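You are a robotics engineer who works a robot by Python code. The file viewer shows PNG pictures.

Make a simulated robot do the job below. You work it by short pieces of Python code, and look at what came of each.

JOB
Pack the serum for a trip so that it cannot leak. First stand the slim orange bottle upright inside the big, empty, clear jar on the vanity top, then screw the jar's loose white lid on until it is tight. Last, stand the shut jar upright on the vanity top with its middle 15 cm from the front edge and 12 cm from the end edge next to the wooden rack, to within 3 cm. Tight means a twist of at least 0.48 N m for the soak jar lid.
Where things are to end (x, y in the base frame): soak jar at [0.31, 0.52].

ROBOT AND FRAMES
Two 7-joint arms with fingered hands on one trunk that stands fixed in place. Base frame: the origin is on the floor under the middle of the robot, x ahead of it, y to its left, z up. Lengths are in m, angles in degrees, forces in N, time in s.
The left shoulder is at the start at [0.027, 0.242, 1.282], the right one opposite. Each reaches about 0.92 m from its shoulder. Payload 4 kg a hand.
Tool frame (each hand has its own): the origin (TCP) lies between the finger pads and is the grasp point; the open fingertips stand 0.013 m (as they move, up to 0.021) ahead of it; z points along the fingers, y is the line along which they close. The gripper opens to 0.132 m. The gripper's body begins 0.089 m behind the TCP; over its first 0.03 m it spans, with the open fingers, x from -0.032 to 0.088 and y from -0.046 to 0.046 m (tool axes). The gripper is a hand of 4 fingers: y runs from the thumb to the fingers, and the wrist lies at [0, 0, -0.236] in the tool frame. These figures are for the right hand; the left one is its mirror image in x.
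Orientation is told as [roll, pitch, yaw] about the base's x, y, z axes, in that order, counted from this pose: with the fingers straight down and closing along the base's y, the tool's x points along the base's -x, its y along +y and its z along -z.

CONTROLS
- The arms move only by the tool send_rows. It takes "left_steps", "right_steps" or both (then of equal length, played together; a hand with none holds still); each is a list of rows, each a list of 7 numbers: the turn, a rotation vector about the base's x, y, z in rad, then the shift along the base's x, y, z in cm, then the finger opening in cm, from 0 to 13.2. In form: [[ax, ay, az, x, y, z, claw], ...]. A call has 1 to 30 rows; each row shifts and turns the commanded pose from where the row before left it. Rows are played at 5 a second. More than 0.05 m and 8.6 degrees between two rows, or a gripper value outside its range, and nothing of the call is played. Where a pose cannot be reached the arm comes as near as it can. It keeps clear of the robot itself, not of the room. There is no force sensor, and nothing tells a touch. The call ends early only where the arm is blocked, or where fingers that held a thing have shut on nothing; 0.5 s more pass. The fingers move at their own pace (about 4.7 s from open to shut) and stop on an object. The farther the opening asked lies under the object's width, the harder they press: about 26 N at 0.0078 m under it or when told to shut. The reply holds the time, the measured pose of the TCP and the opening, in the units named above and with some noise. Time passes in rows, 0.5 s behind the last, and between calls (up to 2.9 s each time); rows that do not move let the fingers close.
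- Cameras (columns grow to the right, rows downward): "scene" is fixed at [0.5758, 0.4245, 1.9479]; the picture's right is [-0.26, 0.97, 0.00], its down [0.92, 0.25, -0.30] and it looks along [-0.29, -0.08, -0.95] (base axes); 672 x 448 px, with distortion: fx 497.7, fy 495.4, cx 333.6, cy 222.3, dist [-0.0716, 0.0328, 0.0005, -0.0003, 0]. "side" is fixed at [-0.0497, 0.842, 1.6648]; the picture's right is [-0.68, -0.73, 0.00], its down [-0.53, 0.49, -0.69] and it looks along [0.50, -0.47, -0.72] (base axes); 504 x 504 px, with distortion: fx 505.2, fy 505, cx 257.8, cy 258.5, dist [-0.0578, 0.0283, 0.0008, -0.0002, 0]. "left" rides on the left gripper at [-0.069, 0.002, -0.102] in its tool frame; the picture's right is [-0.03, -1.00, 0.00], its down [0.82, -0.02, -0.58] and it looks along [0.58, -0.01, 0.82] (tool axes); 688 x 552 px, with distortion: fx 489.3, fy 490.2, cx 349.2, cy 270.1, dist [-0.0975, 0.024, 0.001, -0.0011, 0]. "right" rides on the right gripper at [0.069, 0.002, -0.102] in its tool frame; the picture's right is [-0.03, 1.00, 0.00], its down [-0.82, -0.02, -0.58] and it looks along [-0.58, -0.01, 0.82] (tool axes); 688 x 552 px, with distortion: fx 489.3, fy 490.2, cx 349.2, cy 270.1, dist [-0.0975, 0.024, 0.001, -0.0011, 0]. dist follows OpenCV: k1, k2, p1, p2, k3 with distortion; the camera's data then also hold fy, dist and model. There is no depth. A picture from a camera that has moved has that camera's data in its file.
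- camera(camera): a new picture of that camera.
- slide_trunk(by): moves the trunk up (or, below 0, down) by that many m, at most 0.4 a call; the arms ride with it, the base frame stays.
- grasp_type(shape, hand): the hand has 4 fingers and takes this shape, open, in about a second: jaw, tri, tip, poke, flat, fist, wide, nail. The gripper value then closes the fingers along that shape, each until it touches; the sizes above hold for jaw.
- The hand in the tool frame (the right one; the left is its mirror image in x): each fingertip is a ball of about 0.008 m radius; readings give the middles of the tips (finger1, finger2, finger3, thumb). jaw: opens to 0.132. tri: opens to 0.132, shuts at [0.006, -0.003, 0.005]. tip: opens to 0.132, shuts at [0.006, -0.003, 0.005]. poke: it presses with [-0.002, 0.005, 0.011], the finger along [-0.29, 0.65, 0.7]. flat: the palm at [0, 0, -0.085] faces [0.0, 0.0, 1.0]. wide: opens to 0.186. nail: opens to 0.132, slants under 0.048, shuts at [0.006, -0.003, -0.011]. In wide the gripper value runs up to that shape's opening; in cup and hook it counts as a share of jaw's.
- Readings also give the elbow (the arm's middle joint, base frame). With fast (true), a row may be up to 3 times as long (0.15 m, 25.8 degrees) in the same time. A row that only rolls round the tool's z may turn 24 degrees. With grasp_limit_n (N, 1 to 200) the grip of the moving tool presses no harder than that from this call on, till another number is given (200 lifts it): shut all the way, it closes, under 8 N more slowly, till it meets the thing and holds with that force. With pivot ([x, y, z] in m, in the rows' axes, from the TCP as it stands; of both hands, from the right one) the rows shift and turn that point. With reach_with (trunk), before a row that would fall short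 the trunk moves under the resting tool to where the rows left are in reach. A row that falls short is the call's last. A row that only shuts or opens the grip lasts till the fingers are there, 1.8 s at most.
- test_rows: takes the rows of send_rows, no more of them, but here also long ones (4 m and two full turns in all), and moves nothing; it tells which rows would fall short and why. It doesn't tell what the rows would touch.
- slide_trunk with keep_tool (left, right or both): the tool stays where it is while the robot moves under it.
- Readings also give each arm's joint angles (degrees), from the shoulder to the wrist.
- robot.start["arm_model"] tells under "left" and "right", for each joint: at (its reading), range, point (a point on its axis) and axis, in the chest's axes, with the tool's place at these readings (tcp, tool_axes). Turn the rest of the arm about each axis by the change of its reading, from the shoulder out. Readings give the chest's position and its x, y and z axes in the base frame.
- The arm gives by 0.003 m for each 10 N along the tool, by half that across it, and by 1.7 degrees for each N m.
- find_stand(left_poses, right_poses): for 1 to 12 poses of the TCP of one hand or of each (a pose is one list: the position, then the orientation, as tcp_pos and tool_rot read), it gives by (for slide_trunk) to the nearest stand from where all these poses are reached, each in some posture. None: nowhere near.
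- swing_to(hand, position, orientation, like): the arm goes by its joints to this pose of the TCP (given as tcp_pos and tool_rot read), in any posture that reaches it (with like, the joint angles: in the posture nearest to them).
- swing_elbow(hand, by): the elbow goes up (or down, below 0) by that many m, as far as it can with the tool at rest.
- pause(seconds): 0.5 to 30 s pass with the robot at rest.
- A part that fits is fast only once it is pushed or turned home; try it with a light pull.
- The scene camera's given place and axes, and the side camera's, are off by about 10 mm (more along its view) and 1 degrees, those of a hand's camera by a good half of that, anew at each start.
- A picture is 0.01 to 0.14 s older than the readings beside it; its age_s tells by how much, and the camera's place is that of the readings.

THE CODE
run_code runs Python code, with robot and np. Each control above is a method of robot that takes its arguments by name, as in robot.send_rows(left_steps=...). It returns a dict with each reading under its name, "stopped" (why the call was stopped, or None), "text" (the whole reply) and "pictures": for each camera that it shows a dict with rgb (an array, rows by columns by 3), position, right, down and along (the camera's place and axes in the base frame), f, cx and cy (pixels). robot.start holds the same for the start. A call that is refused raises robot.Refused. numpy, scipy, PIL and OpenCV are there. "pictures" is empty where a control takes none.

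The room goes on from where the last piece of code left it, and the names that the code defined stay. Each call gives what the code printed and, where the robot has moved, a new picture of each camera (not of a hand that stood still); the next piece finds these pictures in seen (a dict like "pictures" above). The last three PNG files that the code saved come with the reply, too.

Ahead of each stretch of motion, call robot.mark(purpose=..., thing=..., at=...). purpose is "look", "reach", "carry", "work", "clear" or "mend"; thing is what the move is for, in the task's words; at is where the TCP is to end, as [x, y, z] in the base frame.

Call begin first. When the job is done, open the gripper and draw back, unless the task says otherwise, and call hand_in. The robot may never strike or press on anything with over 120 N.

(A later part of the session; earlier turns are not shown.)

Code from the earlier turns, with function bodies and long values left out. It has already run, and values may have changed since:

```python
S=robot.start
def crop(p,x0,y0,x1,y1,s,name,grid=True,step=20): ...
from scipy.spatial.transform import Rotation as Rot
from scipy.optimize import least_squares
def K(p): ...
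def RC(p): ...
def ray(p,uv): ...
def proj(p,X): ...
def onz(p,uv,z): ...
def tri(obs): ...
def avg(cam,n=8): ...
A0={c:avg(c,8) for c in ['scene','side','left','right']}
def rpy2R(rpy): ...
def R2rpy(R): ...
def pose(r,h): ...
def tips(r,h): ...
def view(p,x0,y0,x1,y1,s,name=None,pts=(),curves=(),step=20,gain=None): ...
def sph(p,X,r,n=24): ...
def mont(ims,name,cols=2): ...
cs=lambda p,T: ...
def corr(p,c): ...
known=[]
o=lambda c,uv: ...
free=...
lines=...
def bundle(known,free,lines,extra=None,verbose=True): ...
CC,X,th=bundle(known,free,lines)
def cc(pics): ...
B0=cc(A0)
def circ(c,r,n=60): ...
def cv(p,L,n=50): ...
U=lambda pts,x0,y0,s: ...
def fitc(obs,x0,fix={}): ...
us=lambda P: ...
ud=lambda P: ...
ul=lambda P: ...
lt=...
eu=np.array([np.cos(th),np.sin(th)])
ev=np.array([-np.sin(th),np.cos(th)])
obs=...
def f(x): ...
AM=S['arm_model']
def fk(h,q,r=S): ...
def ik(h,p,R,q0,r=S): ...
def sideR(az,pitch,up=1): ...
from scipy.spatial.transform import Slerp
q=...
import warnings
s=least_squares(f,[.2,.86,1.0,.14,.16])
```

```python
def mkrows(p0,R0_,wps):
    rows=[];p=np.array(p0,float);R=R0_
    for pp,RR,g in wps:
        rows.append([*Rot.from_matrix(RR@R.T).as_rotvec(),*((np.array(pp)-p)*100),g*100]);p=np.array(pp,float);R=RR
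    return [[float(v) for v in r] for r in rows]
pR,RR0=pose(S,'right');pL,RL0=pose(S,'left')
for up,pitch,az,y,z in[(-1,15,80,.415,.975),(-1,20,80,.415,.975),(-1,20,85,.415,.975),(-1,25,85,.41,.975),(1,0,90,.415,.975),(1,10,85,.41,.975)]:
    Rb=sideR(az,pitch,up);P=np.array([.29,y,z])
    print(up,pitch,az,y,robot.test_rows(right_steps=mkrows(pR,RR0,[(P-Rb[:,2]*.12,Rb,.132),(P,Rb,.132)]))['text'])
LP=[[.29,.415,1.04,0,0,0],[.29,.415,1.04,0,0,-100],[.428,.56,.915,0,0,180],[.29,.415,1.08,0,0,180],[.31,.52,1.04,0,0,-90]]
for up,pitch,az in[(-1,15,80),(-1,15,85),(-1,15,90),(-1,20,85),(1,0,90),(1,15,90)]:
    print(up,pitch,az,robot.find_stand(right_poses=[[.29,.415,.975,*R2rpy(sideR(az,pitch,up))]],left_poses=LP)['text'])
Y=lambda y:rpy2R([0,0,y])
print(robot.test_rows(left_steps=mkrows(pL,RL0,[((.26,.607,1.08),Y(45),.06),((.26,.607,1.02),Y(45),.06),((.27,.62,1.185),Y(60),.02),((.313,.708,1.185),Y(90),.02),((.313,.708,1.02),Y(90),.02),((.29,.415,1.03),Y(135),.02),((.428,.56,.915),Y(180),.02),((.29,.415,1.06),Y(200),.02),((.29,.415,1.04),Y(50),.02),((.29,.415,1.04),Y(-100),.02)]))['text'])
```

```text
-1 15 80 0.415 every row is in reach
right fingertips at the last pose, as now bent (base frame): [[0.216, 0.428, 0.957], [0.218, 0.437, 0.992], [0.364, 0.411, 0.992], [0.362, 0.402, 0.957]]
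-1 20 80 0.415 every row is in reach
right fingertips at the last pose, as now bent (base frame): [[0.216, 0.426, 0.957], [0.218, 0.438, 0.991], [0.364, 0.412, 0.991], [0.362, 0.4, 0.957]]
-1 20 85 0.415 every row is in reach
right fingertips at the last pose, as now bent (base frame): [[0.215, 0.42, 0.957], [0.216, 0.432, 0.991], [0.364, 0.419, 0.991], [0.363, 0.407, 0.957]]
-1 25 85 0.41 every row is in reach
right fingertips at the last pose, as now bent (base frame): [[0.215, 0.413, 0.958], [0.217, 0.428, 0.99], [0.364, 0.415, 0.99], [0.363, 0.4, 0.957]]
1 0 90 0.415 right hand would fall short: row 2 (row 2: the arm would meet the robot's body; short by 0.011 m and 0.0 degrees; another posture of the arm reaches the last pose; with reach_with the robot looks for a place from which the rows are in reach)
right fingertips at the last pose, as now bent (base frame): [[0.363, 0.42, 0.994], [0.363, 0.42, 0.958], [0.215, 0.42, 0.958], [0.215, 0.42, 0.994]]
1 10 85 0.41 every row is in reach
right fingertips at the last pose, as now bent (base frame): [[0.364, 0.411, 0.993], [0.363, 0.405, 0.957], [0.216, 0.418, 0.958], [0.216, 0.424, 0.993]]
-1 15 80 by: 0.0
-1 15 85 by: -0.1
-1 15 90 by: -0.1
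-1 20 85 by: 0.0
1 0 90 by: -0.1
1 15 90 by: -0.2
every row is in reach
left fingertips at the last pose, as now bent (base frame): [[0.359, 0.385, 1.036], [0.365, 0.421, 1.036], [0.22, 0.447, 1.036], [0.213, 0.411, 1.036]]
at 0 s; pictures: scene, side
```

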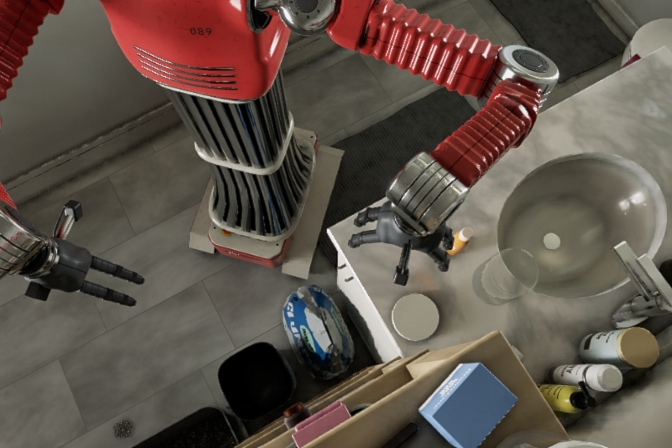

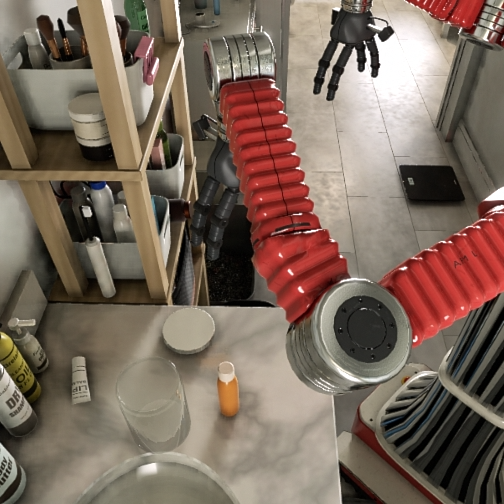

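```python
from scipy.interpolate import PchipInterpolator
CMD={'left':[pL.copy(),Y(0),.132],'right':[pR.copy(),Y(0),.132]}
LOG=[]
def plan(h,pts,R1=None,g=None,n=10,dyaw=None,rspan=(0,1),gspan=(0,1),ease=True):
    p0,Ra,g0=CMD[h]; Pp=np.array([p0]+[np.array(p,float) for p in pts])
    d=np.r_[0,np.cumsum(np.linalg.norm(np.diff(Pp,axis=0),axis=1)+1e-9)]; sp=PchipInterpolator(d/d[-1],Pp)
    rv=np.array([0,0,np.radians(dyaw)]) if dyaw is not None else (Rot.from_matrix(R1@Ra.T).as_rotvec() if R1 is not None else np.zeros(3))
    g=g0 if g is None else g; W=[]
    for i in range(1,n+1):
        t=i/n; s=t*t*(3-2*t) if ease else t
        u=np.clip((t-rspan[0])/(rspan[1]-rspan[0]),0,1); u=(0.5*u+0.5*u*u*(3-2*u)) if ease else u
        v=np.clip((t-gspan[0])/(gspan[1]-gspan[0]),0,1)
        W.append((sp(s),Rot.from_rotvec(rv*u).as_matrix()@Ra,g0+(g-g0)*v))
    return W
def show(r,hs=('left',)):
    print('t',r['time'],'stopped',r['stopped'])
    for h in hs:
        p,R=pose(r,h); print(h,p,r[h+'_tool_rot'],'gap',r[h+'_finger_gap'],'| err mm',np.round((p-CMD[h][0])*1000,1),'deg',np.round(np.degrees(Rot.from_matrix(R@CMD[h][1].T).as_rotvec()),2))
        print('  tips',r[h+'_fingertips'],'\n  q',r[h+'_joint angles'],'elbow',r[h+'_elbow'],'chest',r['chest position'])
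def go(left=None,right=None,test=False,**kw):
    a={}
    for h,W in(('left',left),('right',right)):
        if W is not None: a[h+'_steps']=mkrows(CMD[h][0],CMD[h][1],W)
    if test: t=robot.test_rows(**a)['text']; print(t); return 'every row is in reach' in t
    r=robot.send_rows(**a,**kw); hs=[]
    for h,W in(('left',left),('right',right)):
        if W is not None: CMD[h]=[np.array(W[-1][0]),W[-1][1],W[-1][2]]; hs.append(h)
    LOG.append(r); show(r,hs)
    if r['stopped']: print(r['text'])
    return r
BOT=np.array([.2613,.6068]); JAR=np.array([.3128,.7078]); LID=np.array([.4282,.5601])
off=np.array([-.006,-.003,0])
pg=np.r_[BOT,1.065]-Y(45)@off
robot.mark(purpose='reach',thing='slim orange bottle',at=[float(pg[0]),float(pg[1]),1.022])
r=robot.grasp_type(shape='tri',hand='left'); print(r['text'])
W=plan('left',[pg+[.012,-.015,.035],pg],dyaw=45,g=.06,n=13)
if go(W,test=True): r=go(W); print(r['text'], r['pictures'].keys())
```

```text
time: 0.9
left_tcp_pos: [0.3582, 0.4789, 1.1783]
left_tool_rot: [0.0, 0.0, 0.1]
left_finger_gap: 0.132
left_shape: tri
left_fingertips: [[-0.018, 0.0746, 0.0056], [0.0176, 0.0738, 0.0053], [0.0184, -0.0738, 0.0048], [-0.0177, -0.0738, 0.0051]]
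left_joint angles: [55.6, 83.9, -28.4, 112.7, -82.9, 115.3, -61.6]
left_elbow: [0.0836, 0.5918, 1.2747]
right_tcp_pos: [0.5436, 0.0142, 1.171]
right_tool_rot: [0.0, 0.1, 0.1]
right_finger_gap: 0.1319
right_shape: jaw
right_fingertips: [[0.0178, 0.0742, 0.0051], [-0.0178, 0.0739, 0.0049], [-0.0179, -0.0735, 0.0048], [0.0182, -0.0738, 0.005]]
right_joint angles: [88.1, 3.8, -61.7, 70.9, 76.7, -115.2, -26.8]
right_elbow: [0.3807, -0.2401, 1.2769]
trunk travel left (down, up): [-0.508, 0.247]
chest position: [0.0068, -0.0006, 1.2821]
chest axes: [[0.9997, -0.0002, -0.0259], [0.0002, 1.0, -0.0001], [0.0259, 0.0001, 0.9997]]
every row is in reach
left fingertips at the last pose, as now bent (base frame): [[0.214, 0.671, 1.061], [0.189, 0.645, 1.061], [0.294, 0.54, 1.061], [0.319, 0.566, 1.061]]
t 4.6 stopped None
left [0.2554 0.6051 1.0665] [0.1, 0.0, 44.9] gap 0.0602 | err mm [0.5 0.4 1.5] deg [ 0.07  0.07 -0.1 ]
  tips [[-0.0184, 0.0378, 0.0053], [0.0179, 0.0379, 0.0052], [0.018, -0.0374, 0.005], [-0.0179, -0.0377, 0.0048]] 
  q [49.4, 116.5, -60.7, 112.8, -77.2, 74.8, -45.8] elbow [-0.0629, 0.5693, 1.383] chest [0.0066, -0.0006, 1.2821]
time: 4.6
left_tcp_pos: [0.2554, 0.6051, 1.0665]
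left_tool_rot: [0.1, 0.0, 44.9]
left_finger_gap: 0.0602
left_shape: tri
left_fingertips: [[-0.0184, 0.0378, 0.0053], [0.0179, 0.0379, 0.0052], [0.018, -0.0374, 0.005], [-0.0179, -0.0377, 0.0048]]
left_joint angles: [49.4, 116.5, -60.7, 112.8, -77.2, 74.8, -45.8]
left_elbow: [-0.0629, 0.5693, 1.383]
right_tcp_pos: [0.5434, 0.0142, 1.1711]
right_tool_rot: [0.0, 0.1, 0.1]
right_finger_gap: 0.1319
right_shape: jaw
right_fingertips: [[0.0178, 0.0742, 0.0051], [-0.0178, 0.0739, 0.0049], [-0.0179, -0.0735, 0.0048], [0.0182, -0.0738, 0.005]]
right_joint angles: [88.1, 3.8, -61.7, 70.9, 76.7, -115.2, -26.8]
right_elbow: [0.3807, -0.2401, 1.2769]
left joints allow a turn about the tool's z of: [120.0, -260.0]
trunk travel left (down, up): [-0.508, 0.247]
chest position: [0.0066, -0.0006, 1.2821]
chest axes: [[0.9997, -0.0002, -0.0257], [0.0001, 1.0, -0.0001], [0.0257, 0.0001, 0.9997]] dict_keys([])
at 5 s; pictures: scene, left, side
```

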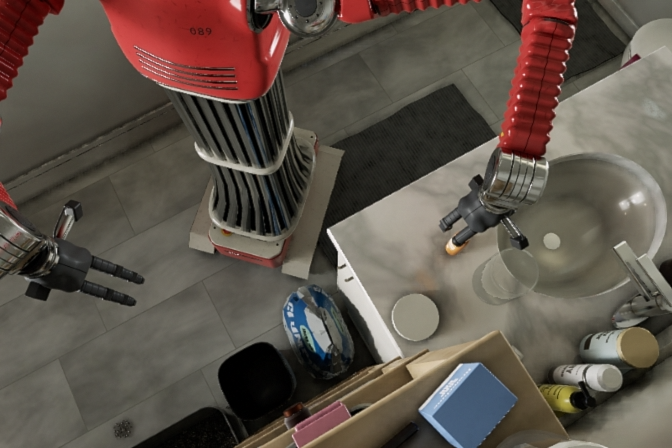

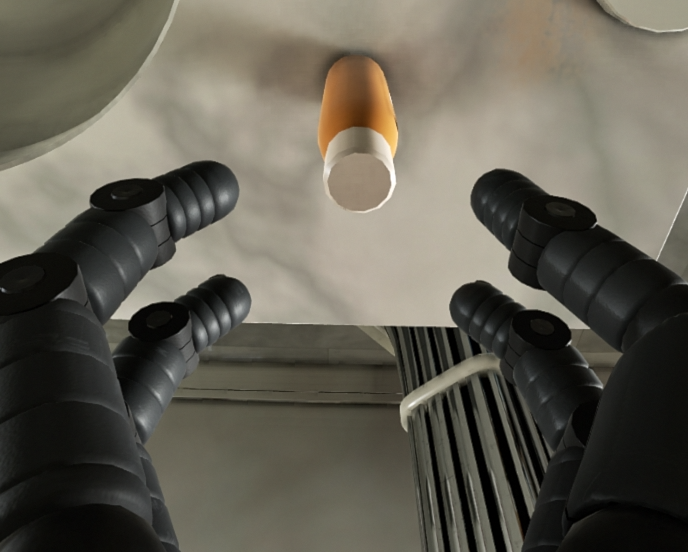

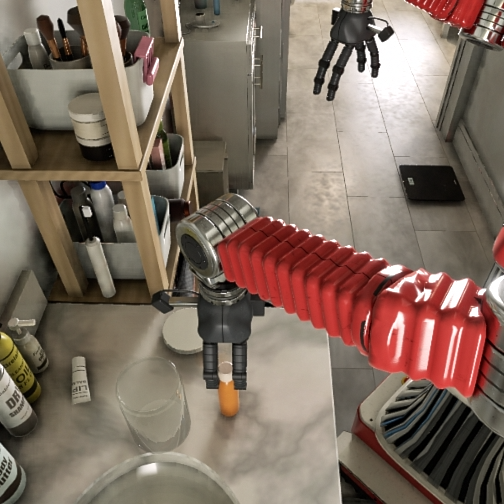

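```python
r1=r; A1={c:avg(c,8) for c in ['scene','side','left']}; B1=cc(A1)
T1=tips(r1,'left')
L=[([*BOT,1.0288],.0108),([*BOT,1.007],.0112),([*BOT,.903],.0158),([*LID,.9127],.049),([*JAR,1.038],.0456)]
view(B1['left'],170,30,540,350,4,'a.png',curves=cv(B1['left'],L,30)+cs(B1['left'],T1))
view(B1['side'],100,300,280,460,7,'b.png',curves=cv(B1['side'],L,30)+cs(B1['side'],T1),step=10)
view(B1['scene'],410,180,550,310,8,'c.png',curves=cv(B1['scene'],L,30)+cs(B1['scene'],T1),step=10)
p,R=pose(r1,'left')
def ontool(pic,uv,p,R,ax,val):
    o_=R.T@(pic['position']-p);d=R.T@ray(pic,uv);return o_+d*(val-o_[ax])/d[ax]
for uv,x in[((124,191),-.027),((20,274),-.028),((562,209),-.027),((158,320),.009),((537,327),.009)]: print(uv,ontool(B1['left'],uv,p,R,0,x))
```

```text
(124, 191) [-0.027   0.0512 -0.0152]
(20, 274) [-0.028   0.0561 -0.0469]
(562, 209) [-0.027  -0.0409 -0.0188]
(158, 320) [ 0.009   0.051  -0.0149]
(537, 327) [ 0.009  -0.0459 -0.015 ]
at 5 s; pictures: a.png, b.png, c.png
```

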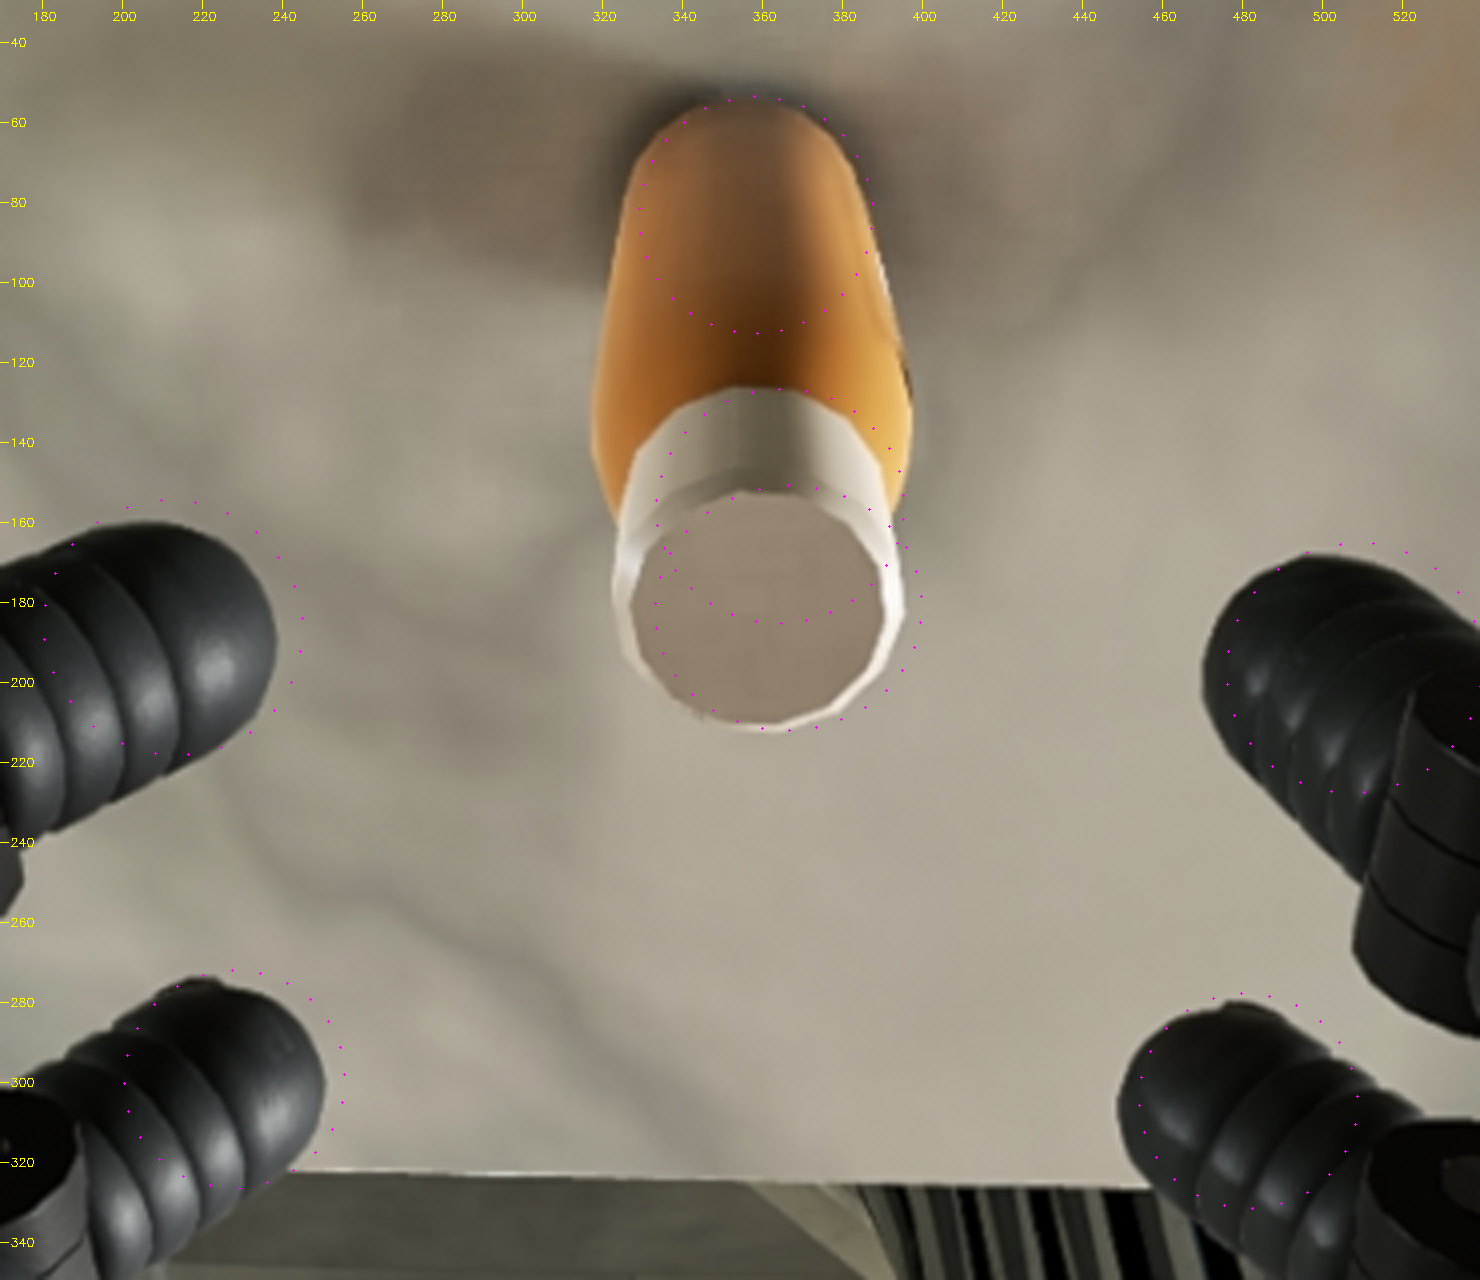

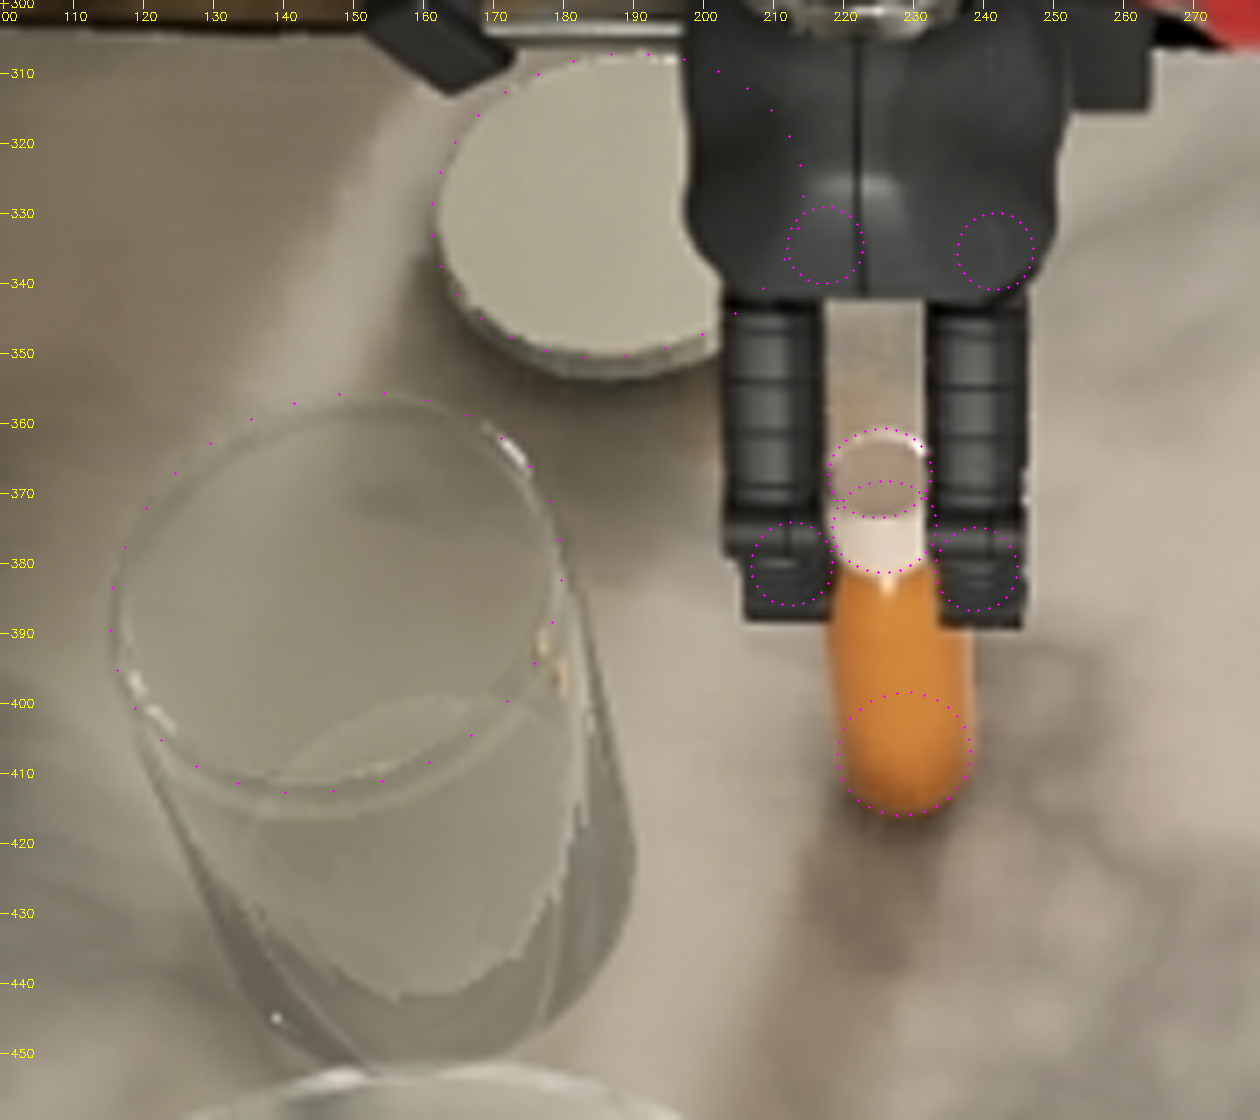

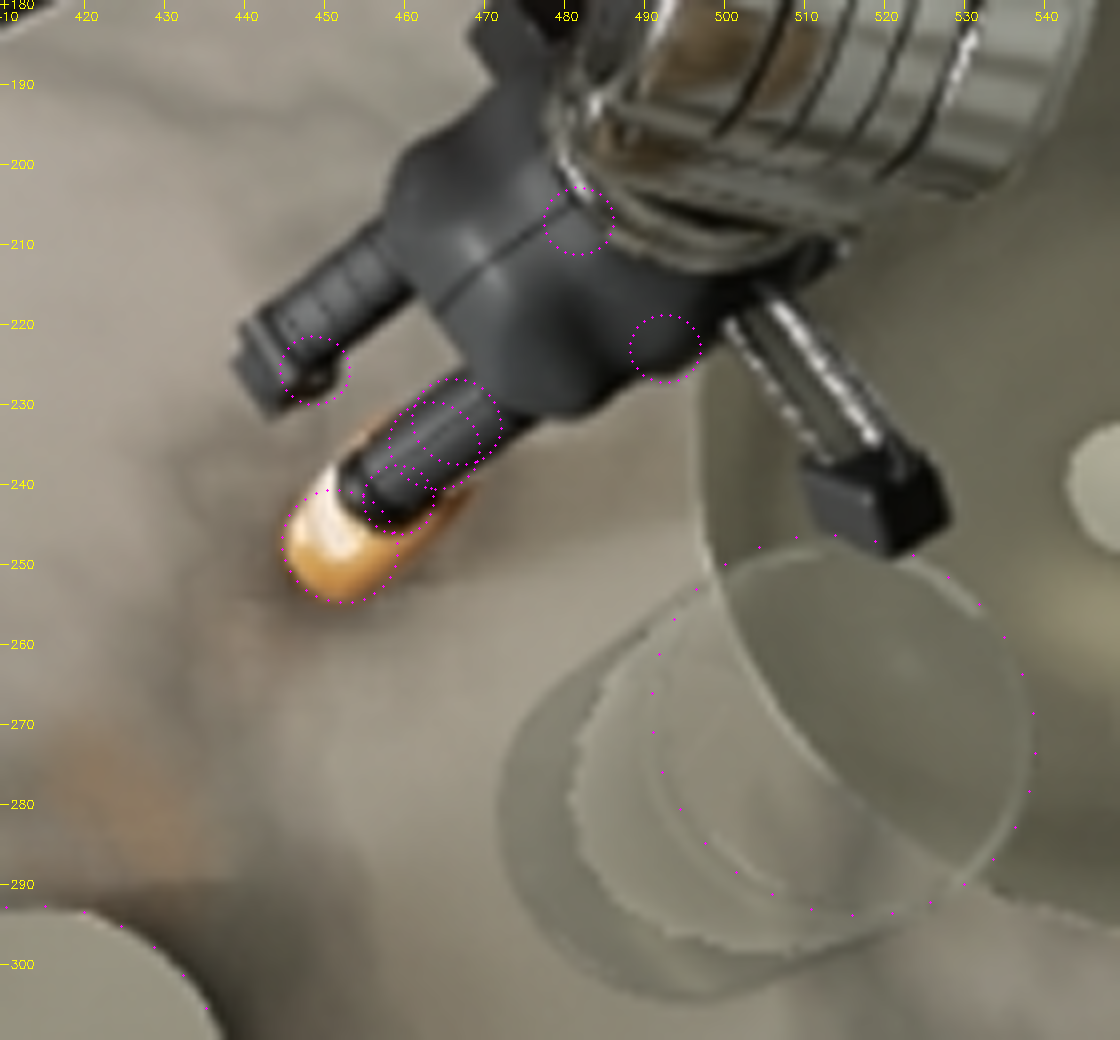

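```python
pp=proj(B1['left'],T1)+np.array([(-5.3,4.3),(-4.3,2),(-5.8,2.3),(-7,2.5)])
for i in range(4): known.append(('left',A1['left'],T1[i],pp[i],1.5))
free['cap'].append(('left',A1['left'],(359.0,181.2)))
lines['front']+=[('left',A1['left'],(260,321.8)),('left',A1['left'],(440,326.3))]
CC,X,th=bundle(known,free,lines)
B0=cc(A0);B1=cc(A1)
print('cap in tool',R.T@(X['cap']-p))
rimobs=lambda:[us([(1090,256),(1160,277),(1225,325),(1262,400),(1272,465),(1258,545),(1210,608),(1140,638),(1080,636),(1010,615),(950,565),(1010,268)]),
  ud([(380,430),(460,443),(525,485),(562,570),(440,785),(330,822),(230,815),(160,772),(112,670),(135,570),(200,490),(290,443)])]
print('rim',fitc(rimobs(),[.317,.706,1.03,.046]))
print('base',fitc([us([(738,540),(760,630),(830,695),(930,722),(765,440)]),ud([(636,890),(615,985),(545,1065)]),ul([(200,202),(330,240),(430,340),(485,490),(460,600)])],[.317,.706,.9,.046]))
lidobs=lambda:[us([(92,815),(283,627),(473,815),(283,1008),(148,682),(418,950)]),ud([(436,245),(640,88),(806,225),(605,392)]),ul([(728,5),(830,72),(940,99),(1060,72),(1135,5)])]
print('lid',fitc(lidobs(),[.428,.56,.91,.049]))
print('cap dia',np.linalg.norm(np.diff(onz(B1['left'],np.array([(322.7,177.),(396,180)]),X['cap'][2]-.002),axis=0)))
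```

```text
k scene [ 0.1 -0.3]; k scene [-0.4  0.7]; k scene [0.3 0.6]; k scene [ 0.6 -0.3]; k scene [0.  0.1]; k scene [-0.1 -0.8]; k side [1.2 0.1]; k side [ 0.3 -0.7]; k side [-0.6 -0.4]; k side [-0.1 -0.7]; k side [-0.  -0.4]; k side [-0.4 -0.3]; k left [-4.3  3.3]; k left [-2.5 -0. ]; k left [-4.3  1.1]; k left [-6.3  3.4]; k right [-0.8 -1.5]; k right [-0.  -3.6]; k right [ 0.3 -0.6]; k right [-0.2  3.1]; k left [ 0.5 -1.6]; k left [ 0.4 -0.4]; k left [ 0.9 -0.4]; k left [ 0.9 -0. ]; 
 cap [0.2607 0.6079 1.0271] [-0.1  0.3 -0.4  0.7 -0.   0.1  0.1  0.1]
 lid [0.428  0.5608 0.9108] [-0.2 -0.2 -0.2  0. ]
 jar [0.3172 0.7069 1.0265] [ 0.6  0.5  0.6 -0. ]
 corner [0.2892 0.3325 0.8988] [-0.3 -0.3  0.1  0.1]
 o+ [0.2796 0.2404 0.0829] [-0.3 -0.2 -0.2  0. ]
 o- [ 0.2795 -0.2404  0.0829] [ 0.   0.   0.  -0.1]
 i+ [0.2793 0.1372 0.0831] [-0.1  0.1 -0.   0.1]
 i- [ 0.2792 -0.1372  0.0831] [ 0.  -0.   0.  -0.1]
 s+ [0.2111 0.1184 0.2356] [ 0.2 -0.   0.   0. ]
 s- [ 0.211  -0.1184  0.2356] [ 0.3  0.1  0.1 -0.1]
 r1 [0.5138 0.5481 1.2194] [-0.2  0.1  0.1 -0.1]
 r2 [0.514  0.5478 0.9064] [-0.3 -0.3 -0.6  0.5]
 r3 [0.8564 0.2007 0.8981] [1.2 1.2 0.2 0.6]
 lit [ 0.9929 -0.2701  0.0036] [ 0.   0.5 -0.1 -0.4]
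 front scene 0.0012
 front scene 0.0005
 front side -0.0018
 front side -0.0018
 front left 0.0005
 front left -0.0005
 front left -0.0012
 end side -0.0018
 end side 0.0016
 end scene 0.0007
 end left -0.0003
th 44.859280114602996
scene [-0.6143 -0.1158 -0.3068] [ 0.0028  0.0019 -0.0045]
side [-0.1623  0.4395  0.3735] [ 0.0035 -0.0038 -0.0184]
left [ 0.2041  0.0347 -0.07  ] [ 0.0003  0.0003 -0.0088]
right [-0.6278  0.1686 -0.0386] [-0.0068 -0.0023  0.0082]
cap in tool [-0.0058 -0.0019  0.0394]
rim (array([0.3126, 0.7087, 1.0375, 0.0457]), array([ 0.2,  0.5,  1.2, -0.4, -0.6,  0.6,  1.6,  1.5,  0.4,  0.3, -0.8, -1.2, -0.6,  0.7,  1.5,  0.6, -0.9, -0.7,  0.1, -0. , -0.2, -0.8, -0.8, -1. ]))
base (array([0.3129, 0.7099, 0.9022, 0.048 ]), array([-1.2,  0.5, -0.3, -0.3, -1. ,  0.8,  0.5, -0.5,  0.2,  1. , -0.2, -0.2,  0.4]))
lid (array([0.4286, 0.5608, 0.9115, 0.049 ]), array([-0. ,  0.1,  1.1,  0.4, -1. , -0.3, -0.9,  0.3,  0.9,  0.2, -0. , -0.6, -0. ,  0.3, -0.5]))
cap dia 0.024303275017772404
at 5 s; pictures: none, as the robot has not moved
```

```python
for uv,x in[((124,191),-.027),((14,275),-.028),((562,209),-.027),((158,320),.009),((537,327),.009)]: print(uv,ontool(B1['left'],uv,p,R,0,x))
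for uv,x in[((33,198),-.027),((-5,286),-.028),((678,215),-.027),((80,325),.009),((617,337),.009)]: print(uv,ontool(B0['left'],uv,pL,RL0,0,x))
for uv,x in[((66,347),-.009),((682,333),-.009)]: print(uv,ontool(B0['right'],uv,pR,RR0,0,x))
view(B1['left'],0,140,344,480,4,'a.png',gain=(0,110))
view(B0['side'],105,345,200,460,12,'b.png',gain=(100,170),step=10)
```

```text
(124, 191) [-0.027   0.0506 -0.0136]
(14, 275) [-0.028   0.0564 -0.0462]
(562, 209) [-0.027  -0.0432 -0.0172]
(158, 320) [ 0.009   0.05   -0.0142]
(537, 327) [ 0.009  -0.0478 -0.0141]
(33, 198) [-0.027   0.0691 -0.0146]
(-5, 286) [-0.028   0.0573 -0.0473]
(678, 215) [-0.027  -0.0726 -0.0156]
(80, 325) [ 0.009   0.0687 -0.0153]
(617, 337) [ 0.009  -0.0706 -0.0161]
(66, 347) [-0.009  -0.0694 -0.0177]
(682, 333) [-0.009   0.069  -0.0173]
at 5 s; pictures: a.png, b.png
```

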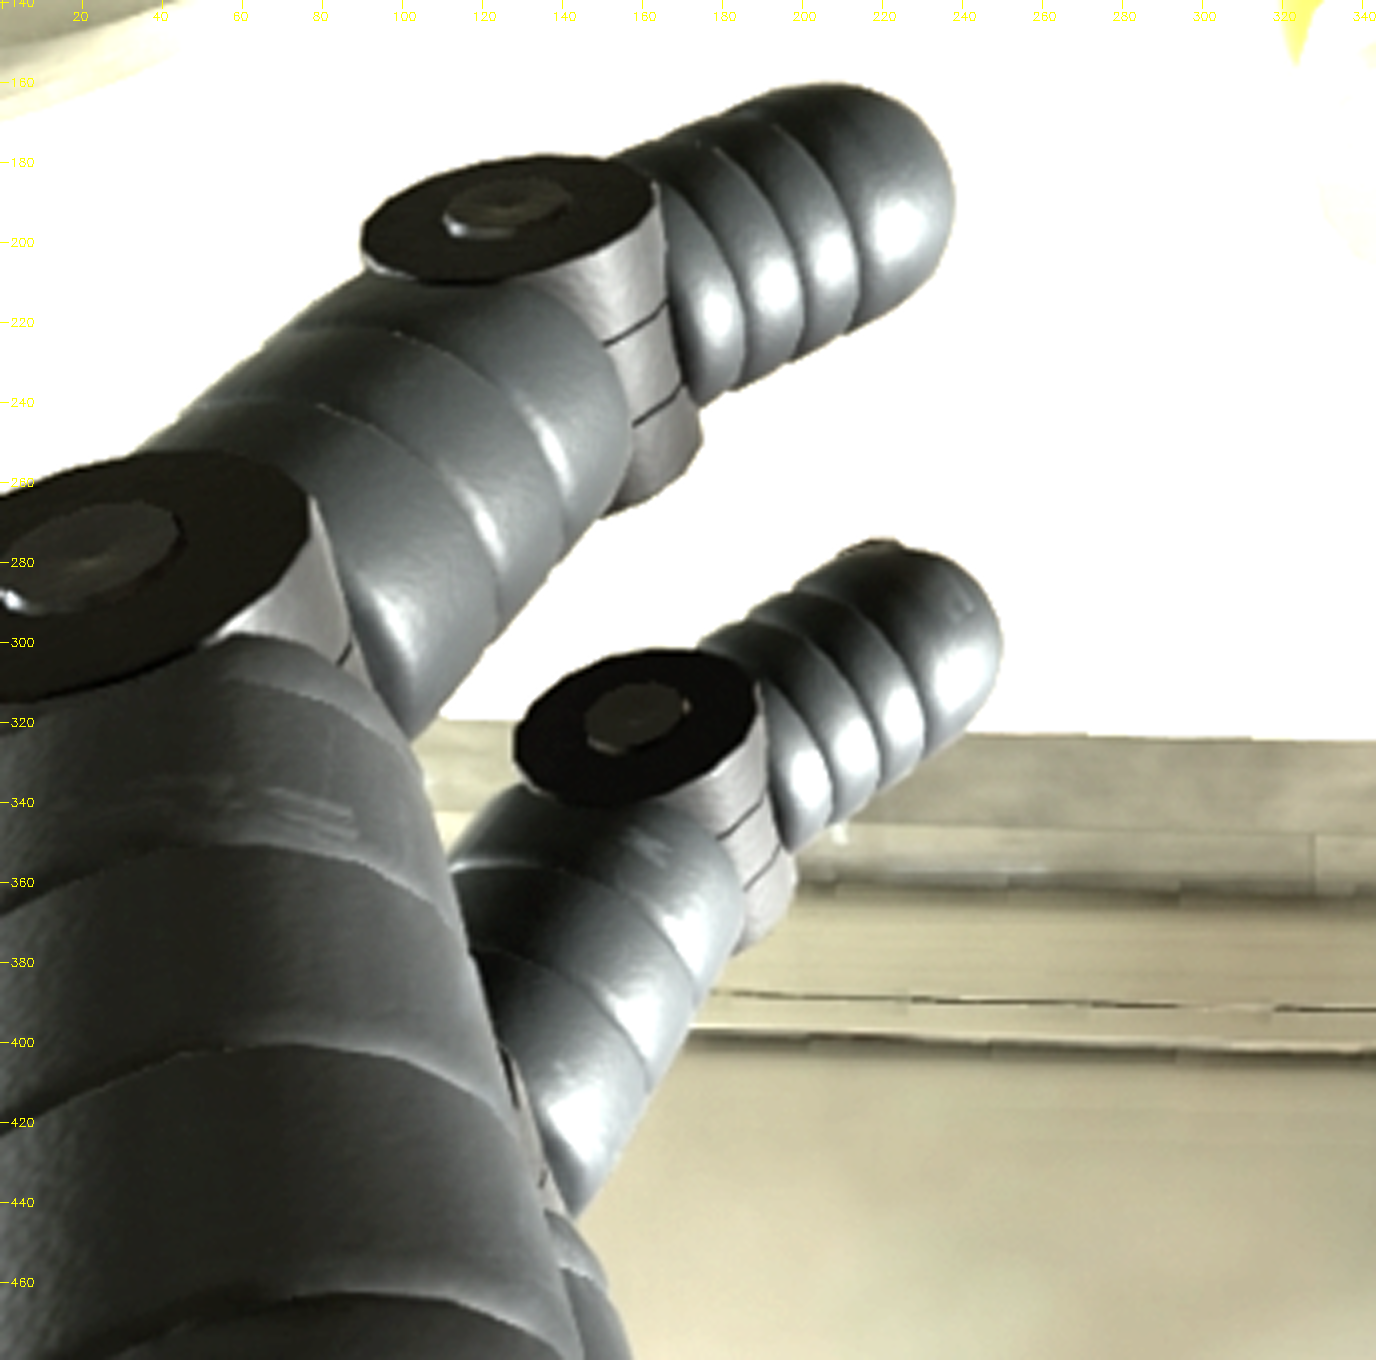

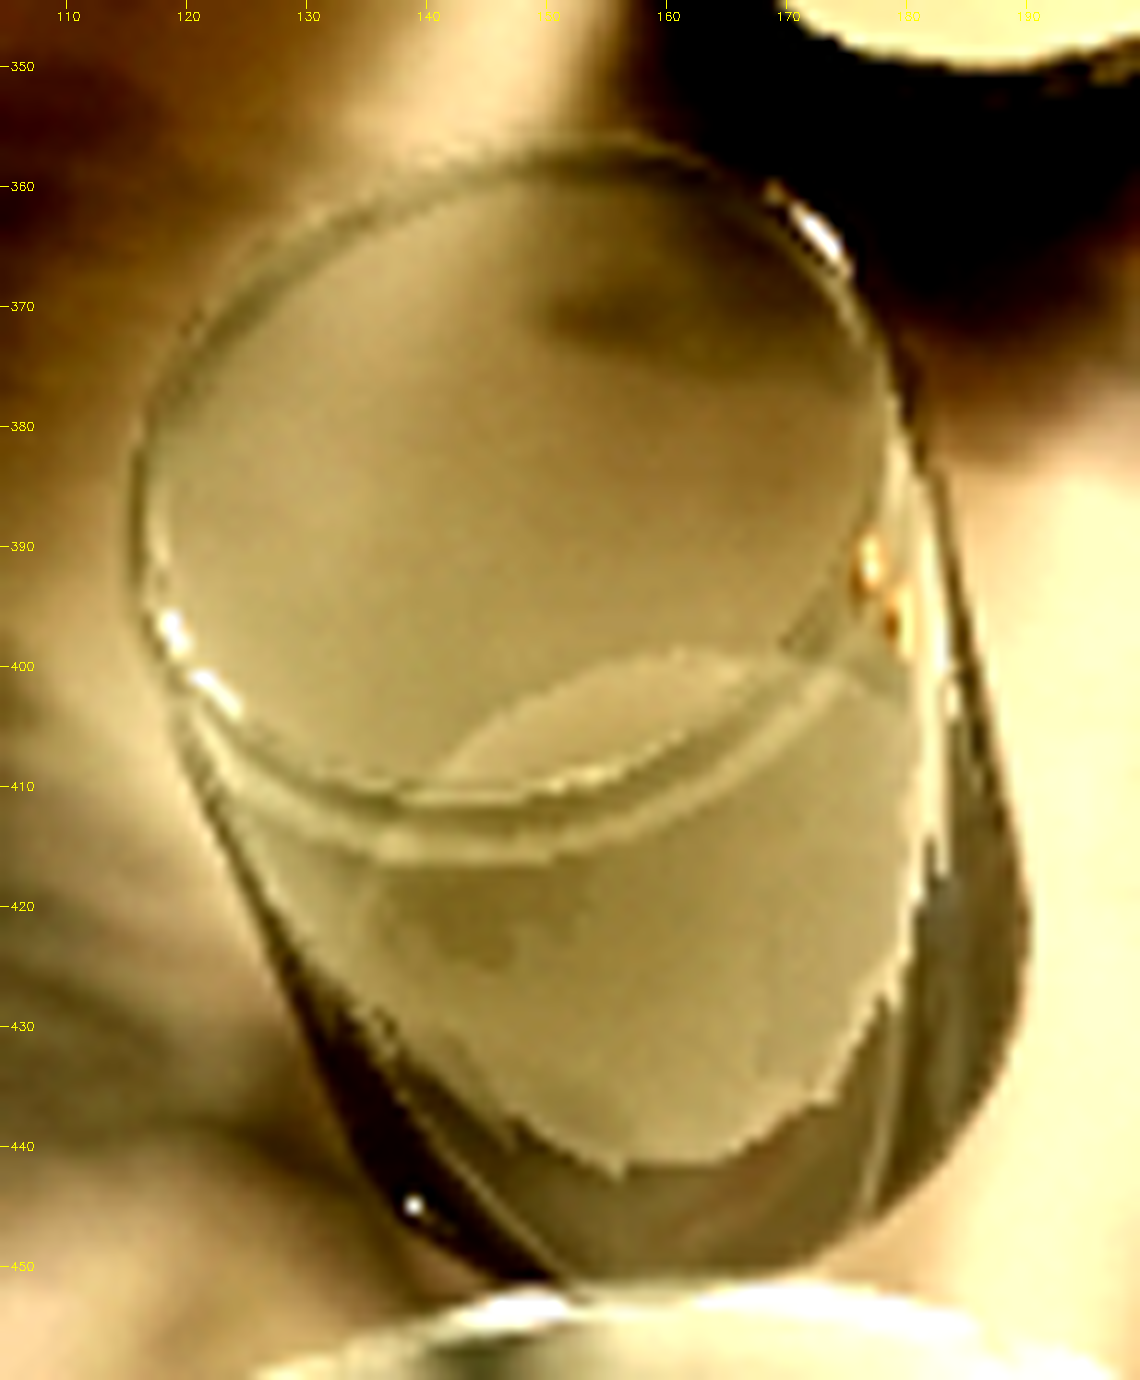

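```python
def tiltR(yaw,a): return Y(yaw)@Rot.from_euler('y',a,degrees=True).as_matrix()
print(tiltR(0,25))
def depth(a,ox,g,rin=.043):
    Rm=tiltR(0,a); y0=g/2+.008; ch=np.array([[y0,.005],[y0+.0145,-.012],[y0+.027,-.042]])
    seg=np.concatenate([np.linspace(ch[0],ch[1],20),np.linspace(ch[1],ch[2],20)])
    Pn=np.concatenate([np.c_[np.full(40,x),seg] for x in(-.018,.018)])-[-.018,0,.005]
    Pw=Pn@Rm.T+[ox,0,0]; rr=np.hypot(Pw[:,0],Pw[:,1])
    for d in np.arange(-.01,.04,.0005):
        if (np.hypot(rr-rin-.001,np.maximum(Pw[:,2]-d,0))<.0085+.001).any(): return round(d,4)
for a in(0,15,20,25,30,35,40):
    print(a,[(ox,float(depth(a,ox,.024)),float(depth(a,ox,.029))) for ox in(0,.005,.009,.012,.015,.018)])
BOT=np.array([.2607,.6079]);JAR=np.array([.3127,.709]);LID=np.array([.4285,.5608]);PIN=np.array([-.018,0,.005])
at=lambda P,Rm:np.array(P)-Rm@PIN
for y2 in(90,120):
    print(robot.test_rows(left_steps=mkrows(*CMD['left'][:2],[(at(P,tiltR(y,25)),tiltR(y,25),.03) for P,y in[([*BOT,1.02],55),([*BOT,1.1],65),([*BOT,1.18],80),([*JAR,1.18],y2),([*JAR,1.025],y2)]]))['text'])
```

```text
[[-0.9063  0.     -0.4226]
 [ 0.      1.      0.    ]
 [ 0.4226  0.     -0.9063]]
0 [(0, -0.009, -0.009), (0.005, -0.006, -0.0075), (0.009, -0.0005, -0.0035), (0.012, 0.003, 0.0), (0.015, 0.006, 0.003), (0.018, 0.008, 0.0055)]
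15 [(0, 0.001, 0.0005), (0.005, 0.0045, 0.003), (0.009, 0.01, 0.0075), (0.012, 0.009, 0.0065), (0.015, 0.0075, 0.005), (0.018, 0.0055, 0.003)]
20 [(0, 0.0045, 0.0035), (0.005, 0.0095, 0.0065), (0.009, 0.0095, 0.007), (0.012, 0.008, 0.0055), (0.015, 0.0065, 0.004), (0.018, 0.0045, 0.0025)]
25 [(0, 0.008, 0.007), (0.005, 0.0095, 0.0075), (0.009, 0.008, 0.006), (0.012, 0.007, 0.005), (0.015, 0.0055, 0.0035), (0.018, 0.0035, 0.0015)]
30 [(0, 0.0105, 0.0075), (0.005, 0.0085, 0.0065), (0.009, 0.007, 0.005), (0.012, 0.0055, 0.004), (0.015, 0.0045, 0.0025), (0.018, 0.0025, 0.001)]
35 [(0, 0.0095, 0.0065), (0.005, 0.007, 0.0055), (0.009, 0.006, 0.004), (0.012, 0.0045, 0.003), (0.015, 0.0035, 0.0015), (0.018, 0.002, 0.0)]
40 [(0, 0.008, 0.0055), (0.005, 0.006, 0.004), (0.009, 0.0045, 0.003), (0.012, 0.0035, 0.002), (0.015, 0.002, 0.0005), (0.018, 0.001, -0.0005)]
every row is in reach
left fingertips at the last pose, as now bent (base frame): [[0.274, 0.71, 1.026], [0.274, 0.677, 1.041], [0.35, 0.677, 1.041], [0.35, 0.71, 1.026]]
every row is in reach
left fingertips at the last pose, as now bent (base frame): [[0.279, 0.691, 1.026], [0.295, 0.663, 1.041], [0.361, 0.701, 1.041], [0.345, 0.729, 1.026]]
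at 5 s; pictures: scene, side
```

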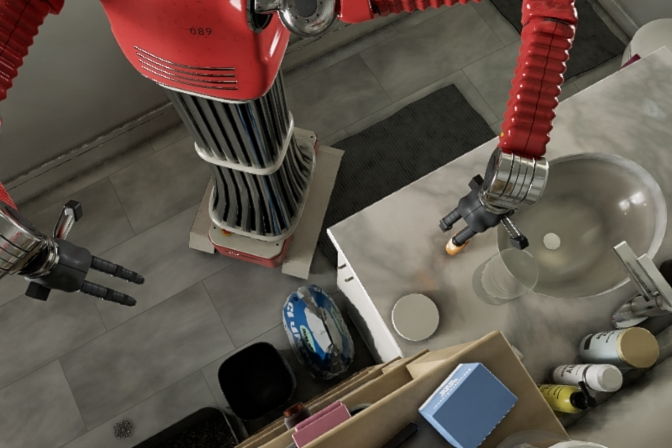

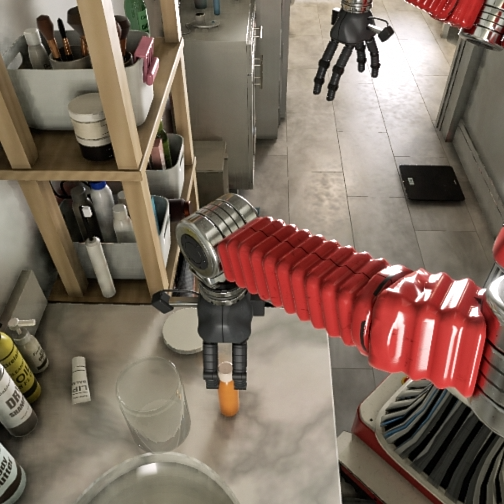

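```python
CMD['left'][0]=CMD['left'][0]+[.0004,.0003,.0010]
Rg=tiltR(50,20); pg=at([*BOT,1.0208],Rg)
robot.mark(purpose='reach',thing='slim orange bottle',at=pg.tolist())
r2=go(plan('left',[pg],R1=Rg,g=.036,n=7))
A2={c:avg(c,6) for c in ['scene','side','left']}; B2=cc(A2); T2=tips(r2,'left'); print(T2,(T2[0]+T2[3])/2)
L=[([*BOT,1.0271],.0108),([*BOT,1.006],.012),([*BOT,.902],.016),([*JAR,1.0375],.0456)]
view(B2['left'],200,50,520,380,4,'a.png',curves=cv(B2['left'],L,30)+cs(B2['left'],T2))
view(B2['side'],100,300,280,460,6,'b.png',curves=cv(B2['side'],L,30)+cs(B2['side'],T2),step=10)
```

```text
t 6.5 stopped None
left [0.2501 0.5972 1.0326] [0.1, 20.1, 50.2] gap 0.0353 | err mm [-0.8  0.9  0.9] deg [-0.02  0.14  0.17]
  tips [[-0.0181, 0.0231, 0.0035], [0.0178, 0.0228, 0.0037], [0.0175, -0.0238, 0.0056], [-0.0183, -0.0249, 0.0049]] 
  q [44.7, 105.2, -59.6, 96.5, -66.8, 88.8, -48.9] elbow [-0.0088, 0.5906, 1.3428] chest [0.0068, -0.0006, 1.2821]
[[0.2425 0.6241 1.0231]
 [0.2211 0.598  1.0353]
 [0.2566 0.5679 1.0333]
 [0.2791 0.5932 1.0217]] [0.2608 0.6087 1.0224]
at 6 s; pictures: scene, left, side, a.png, b.png
```

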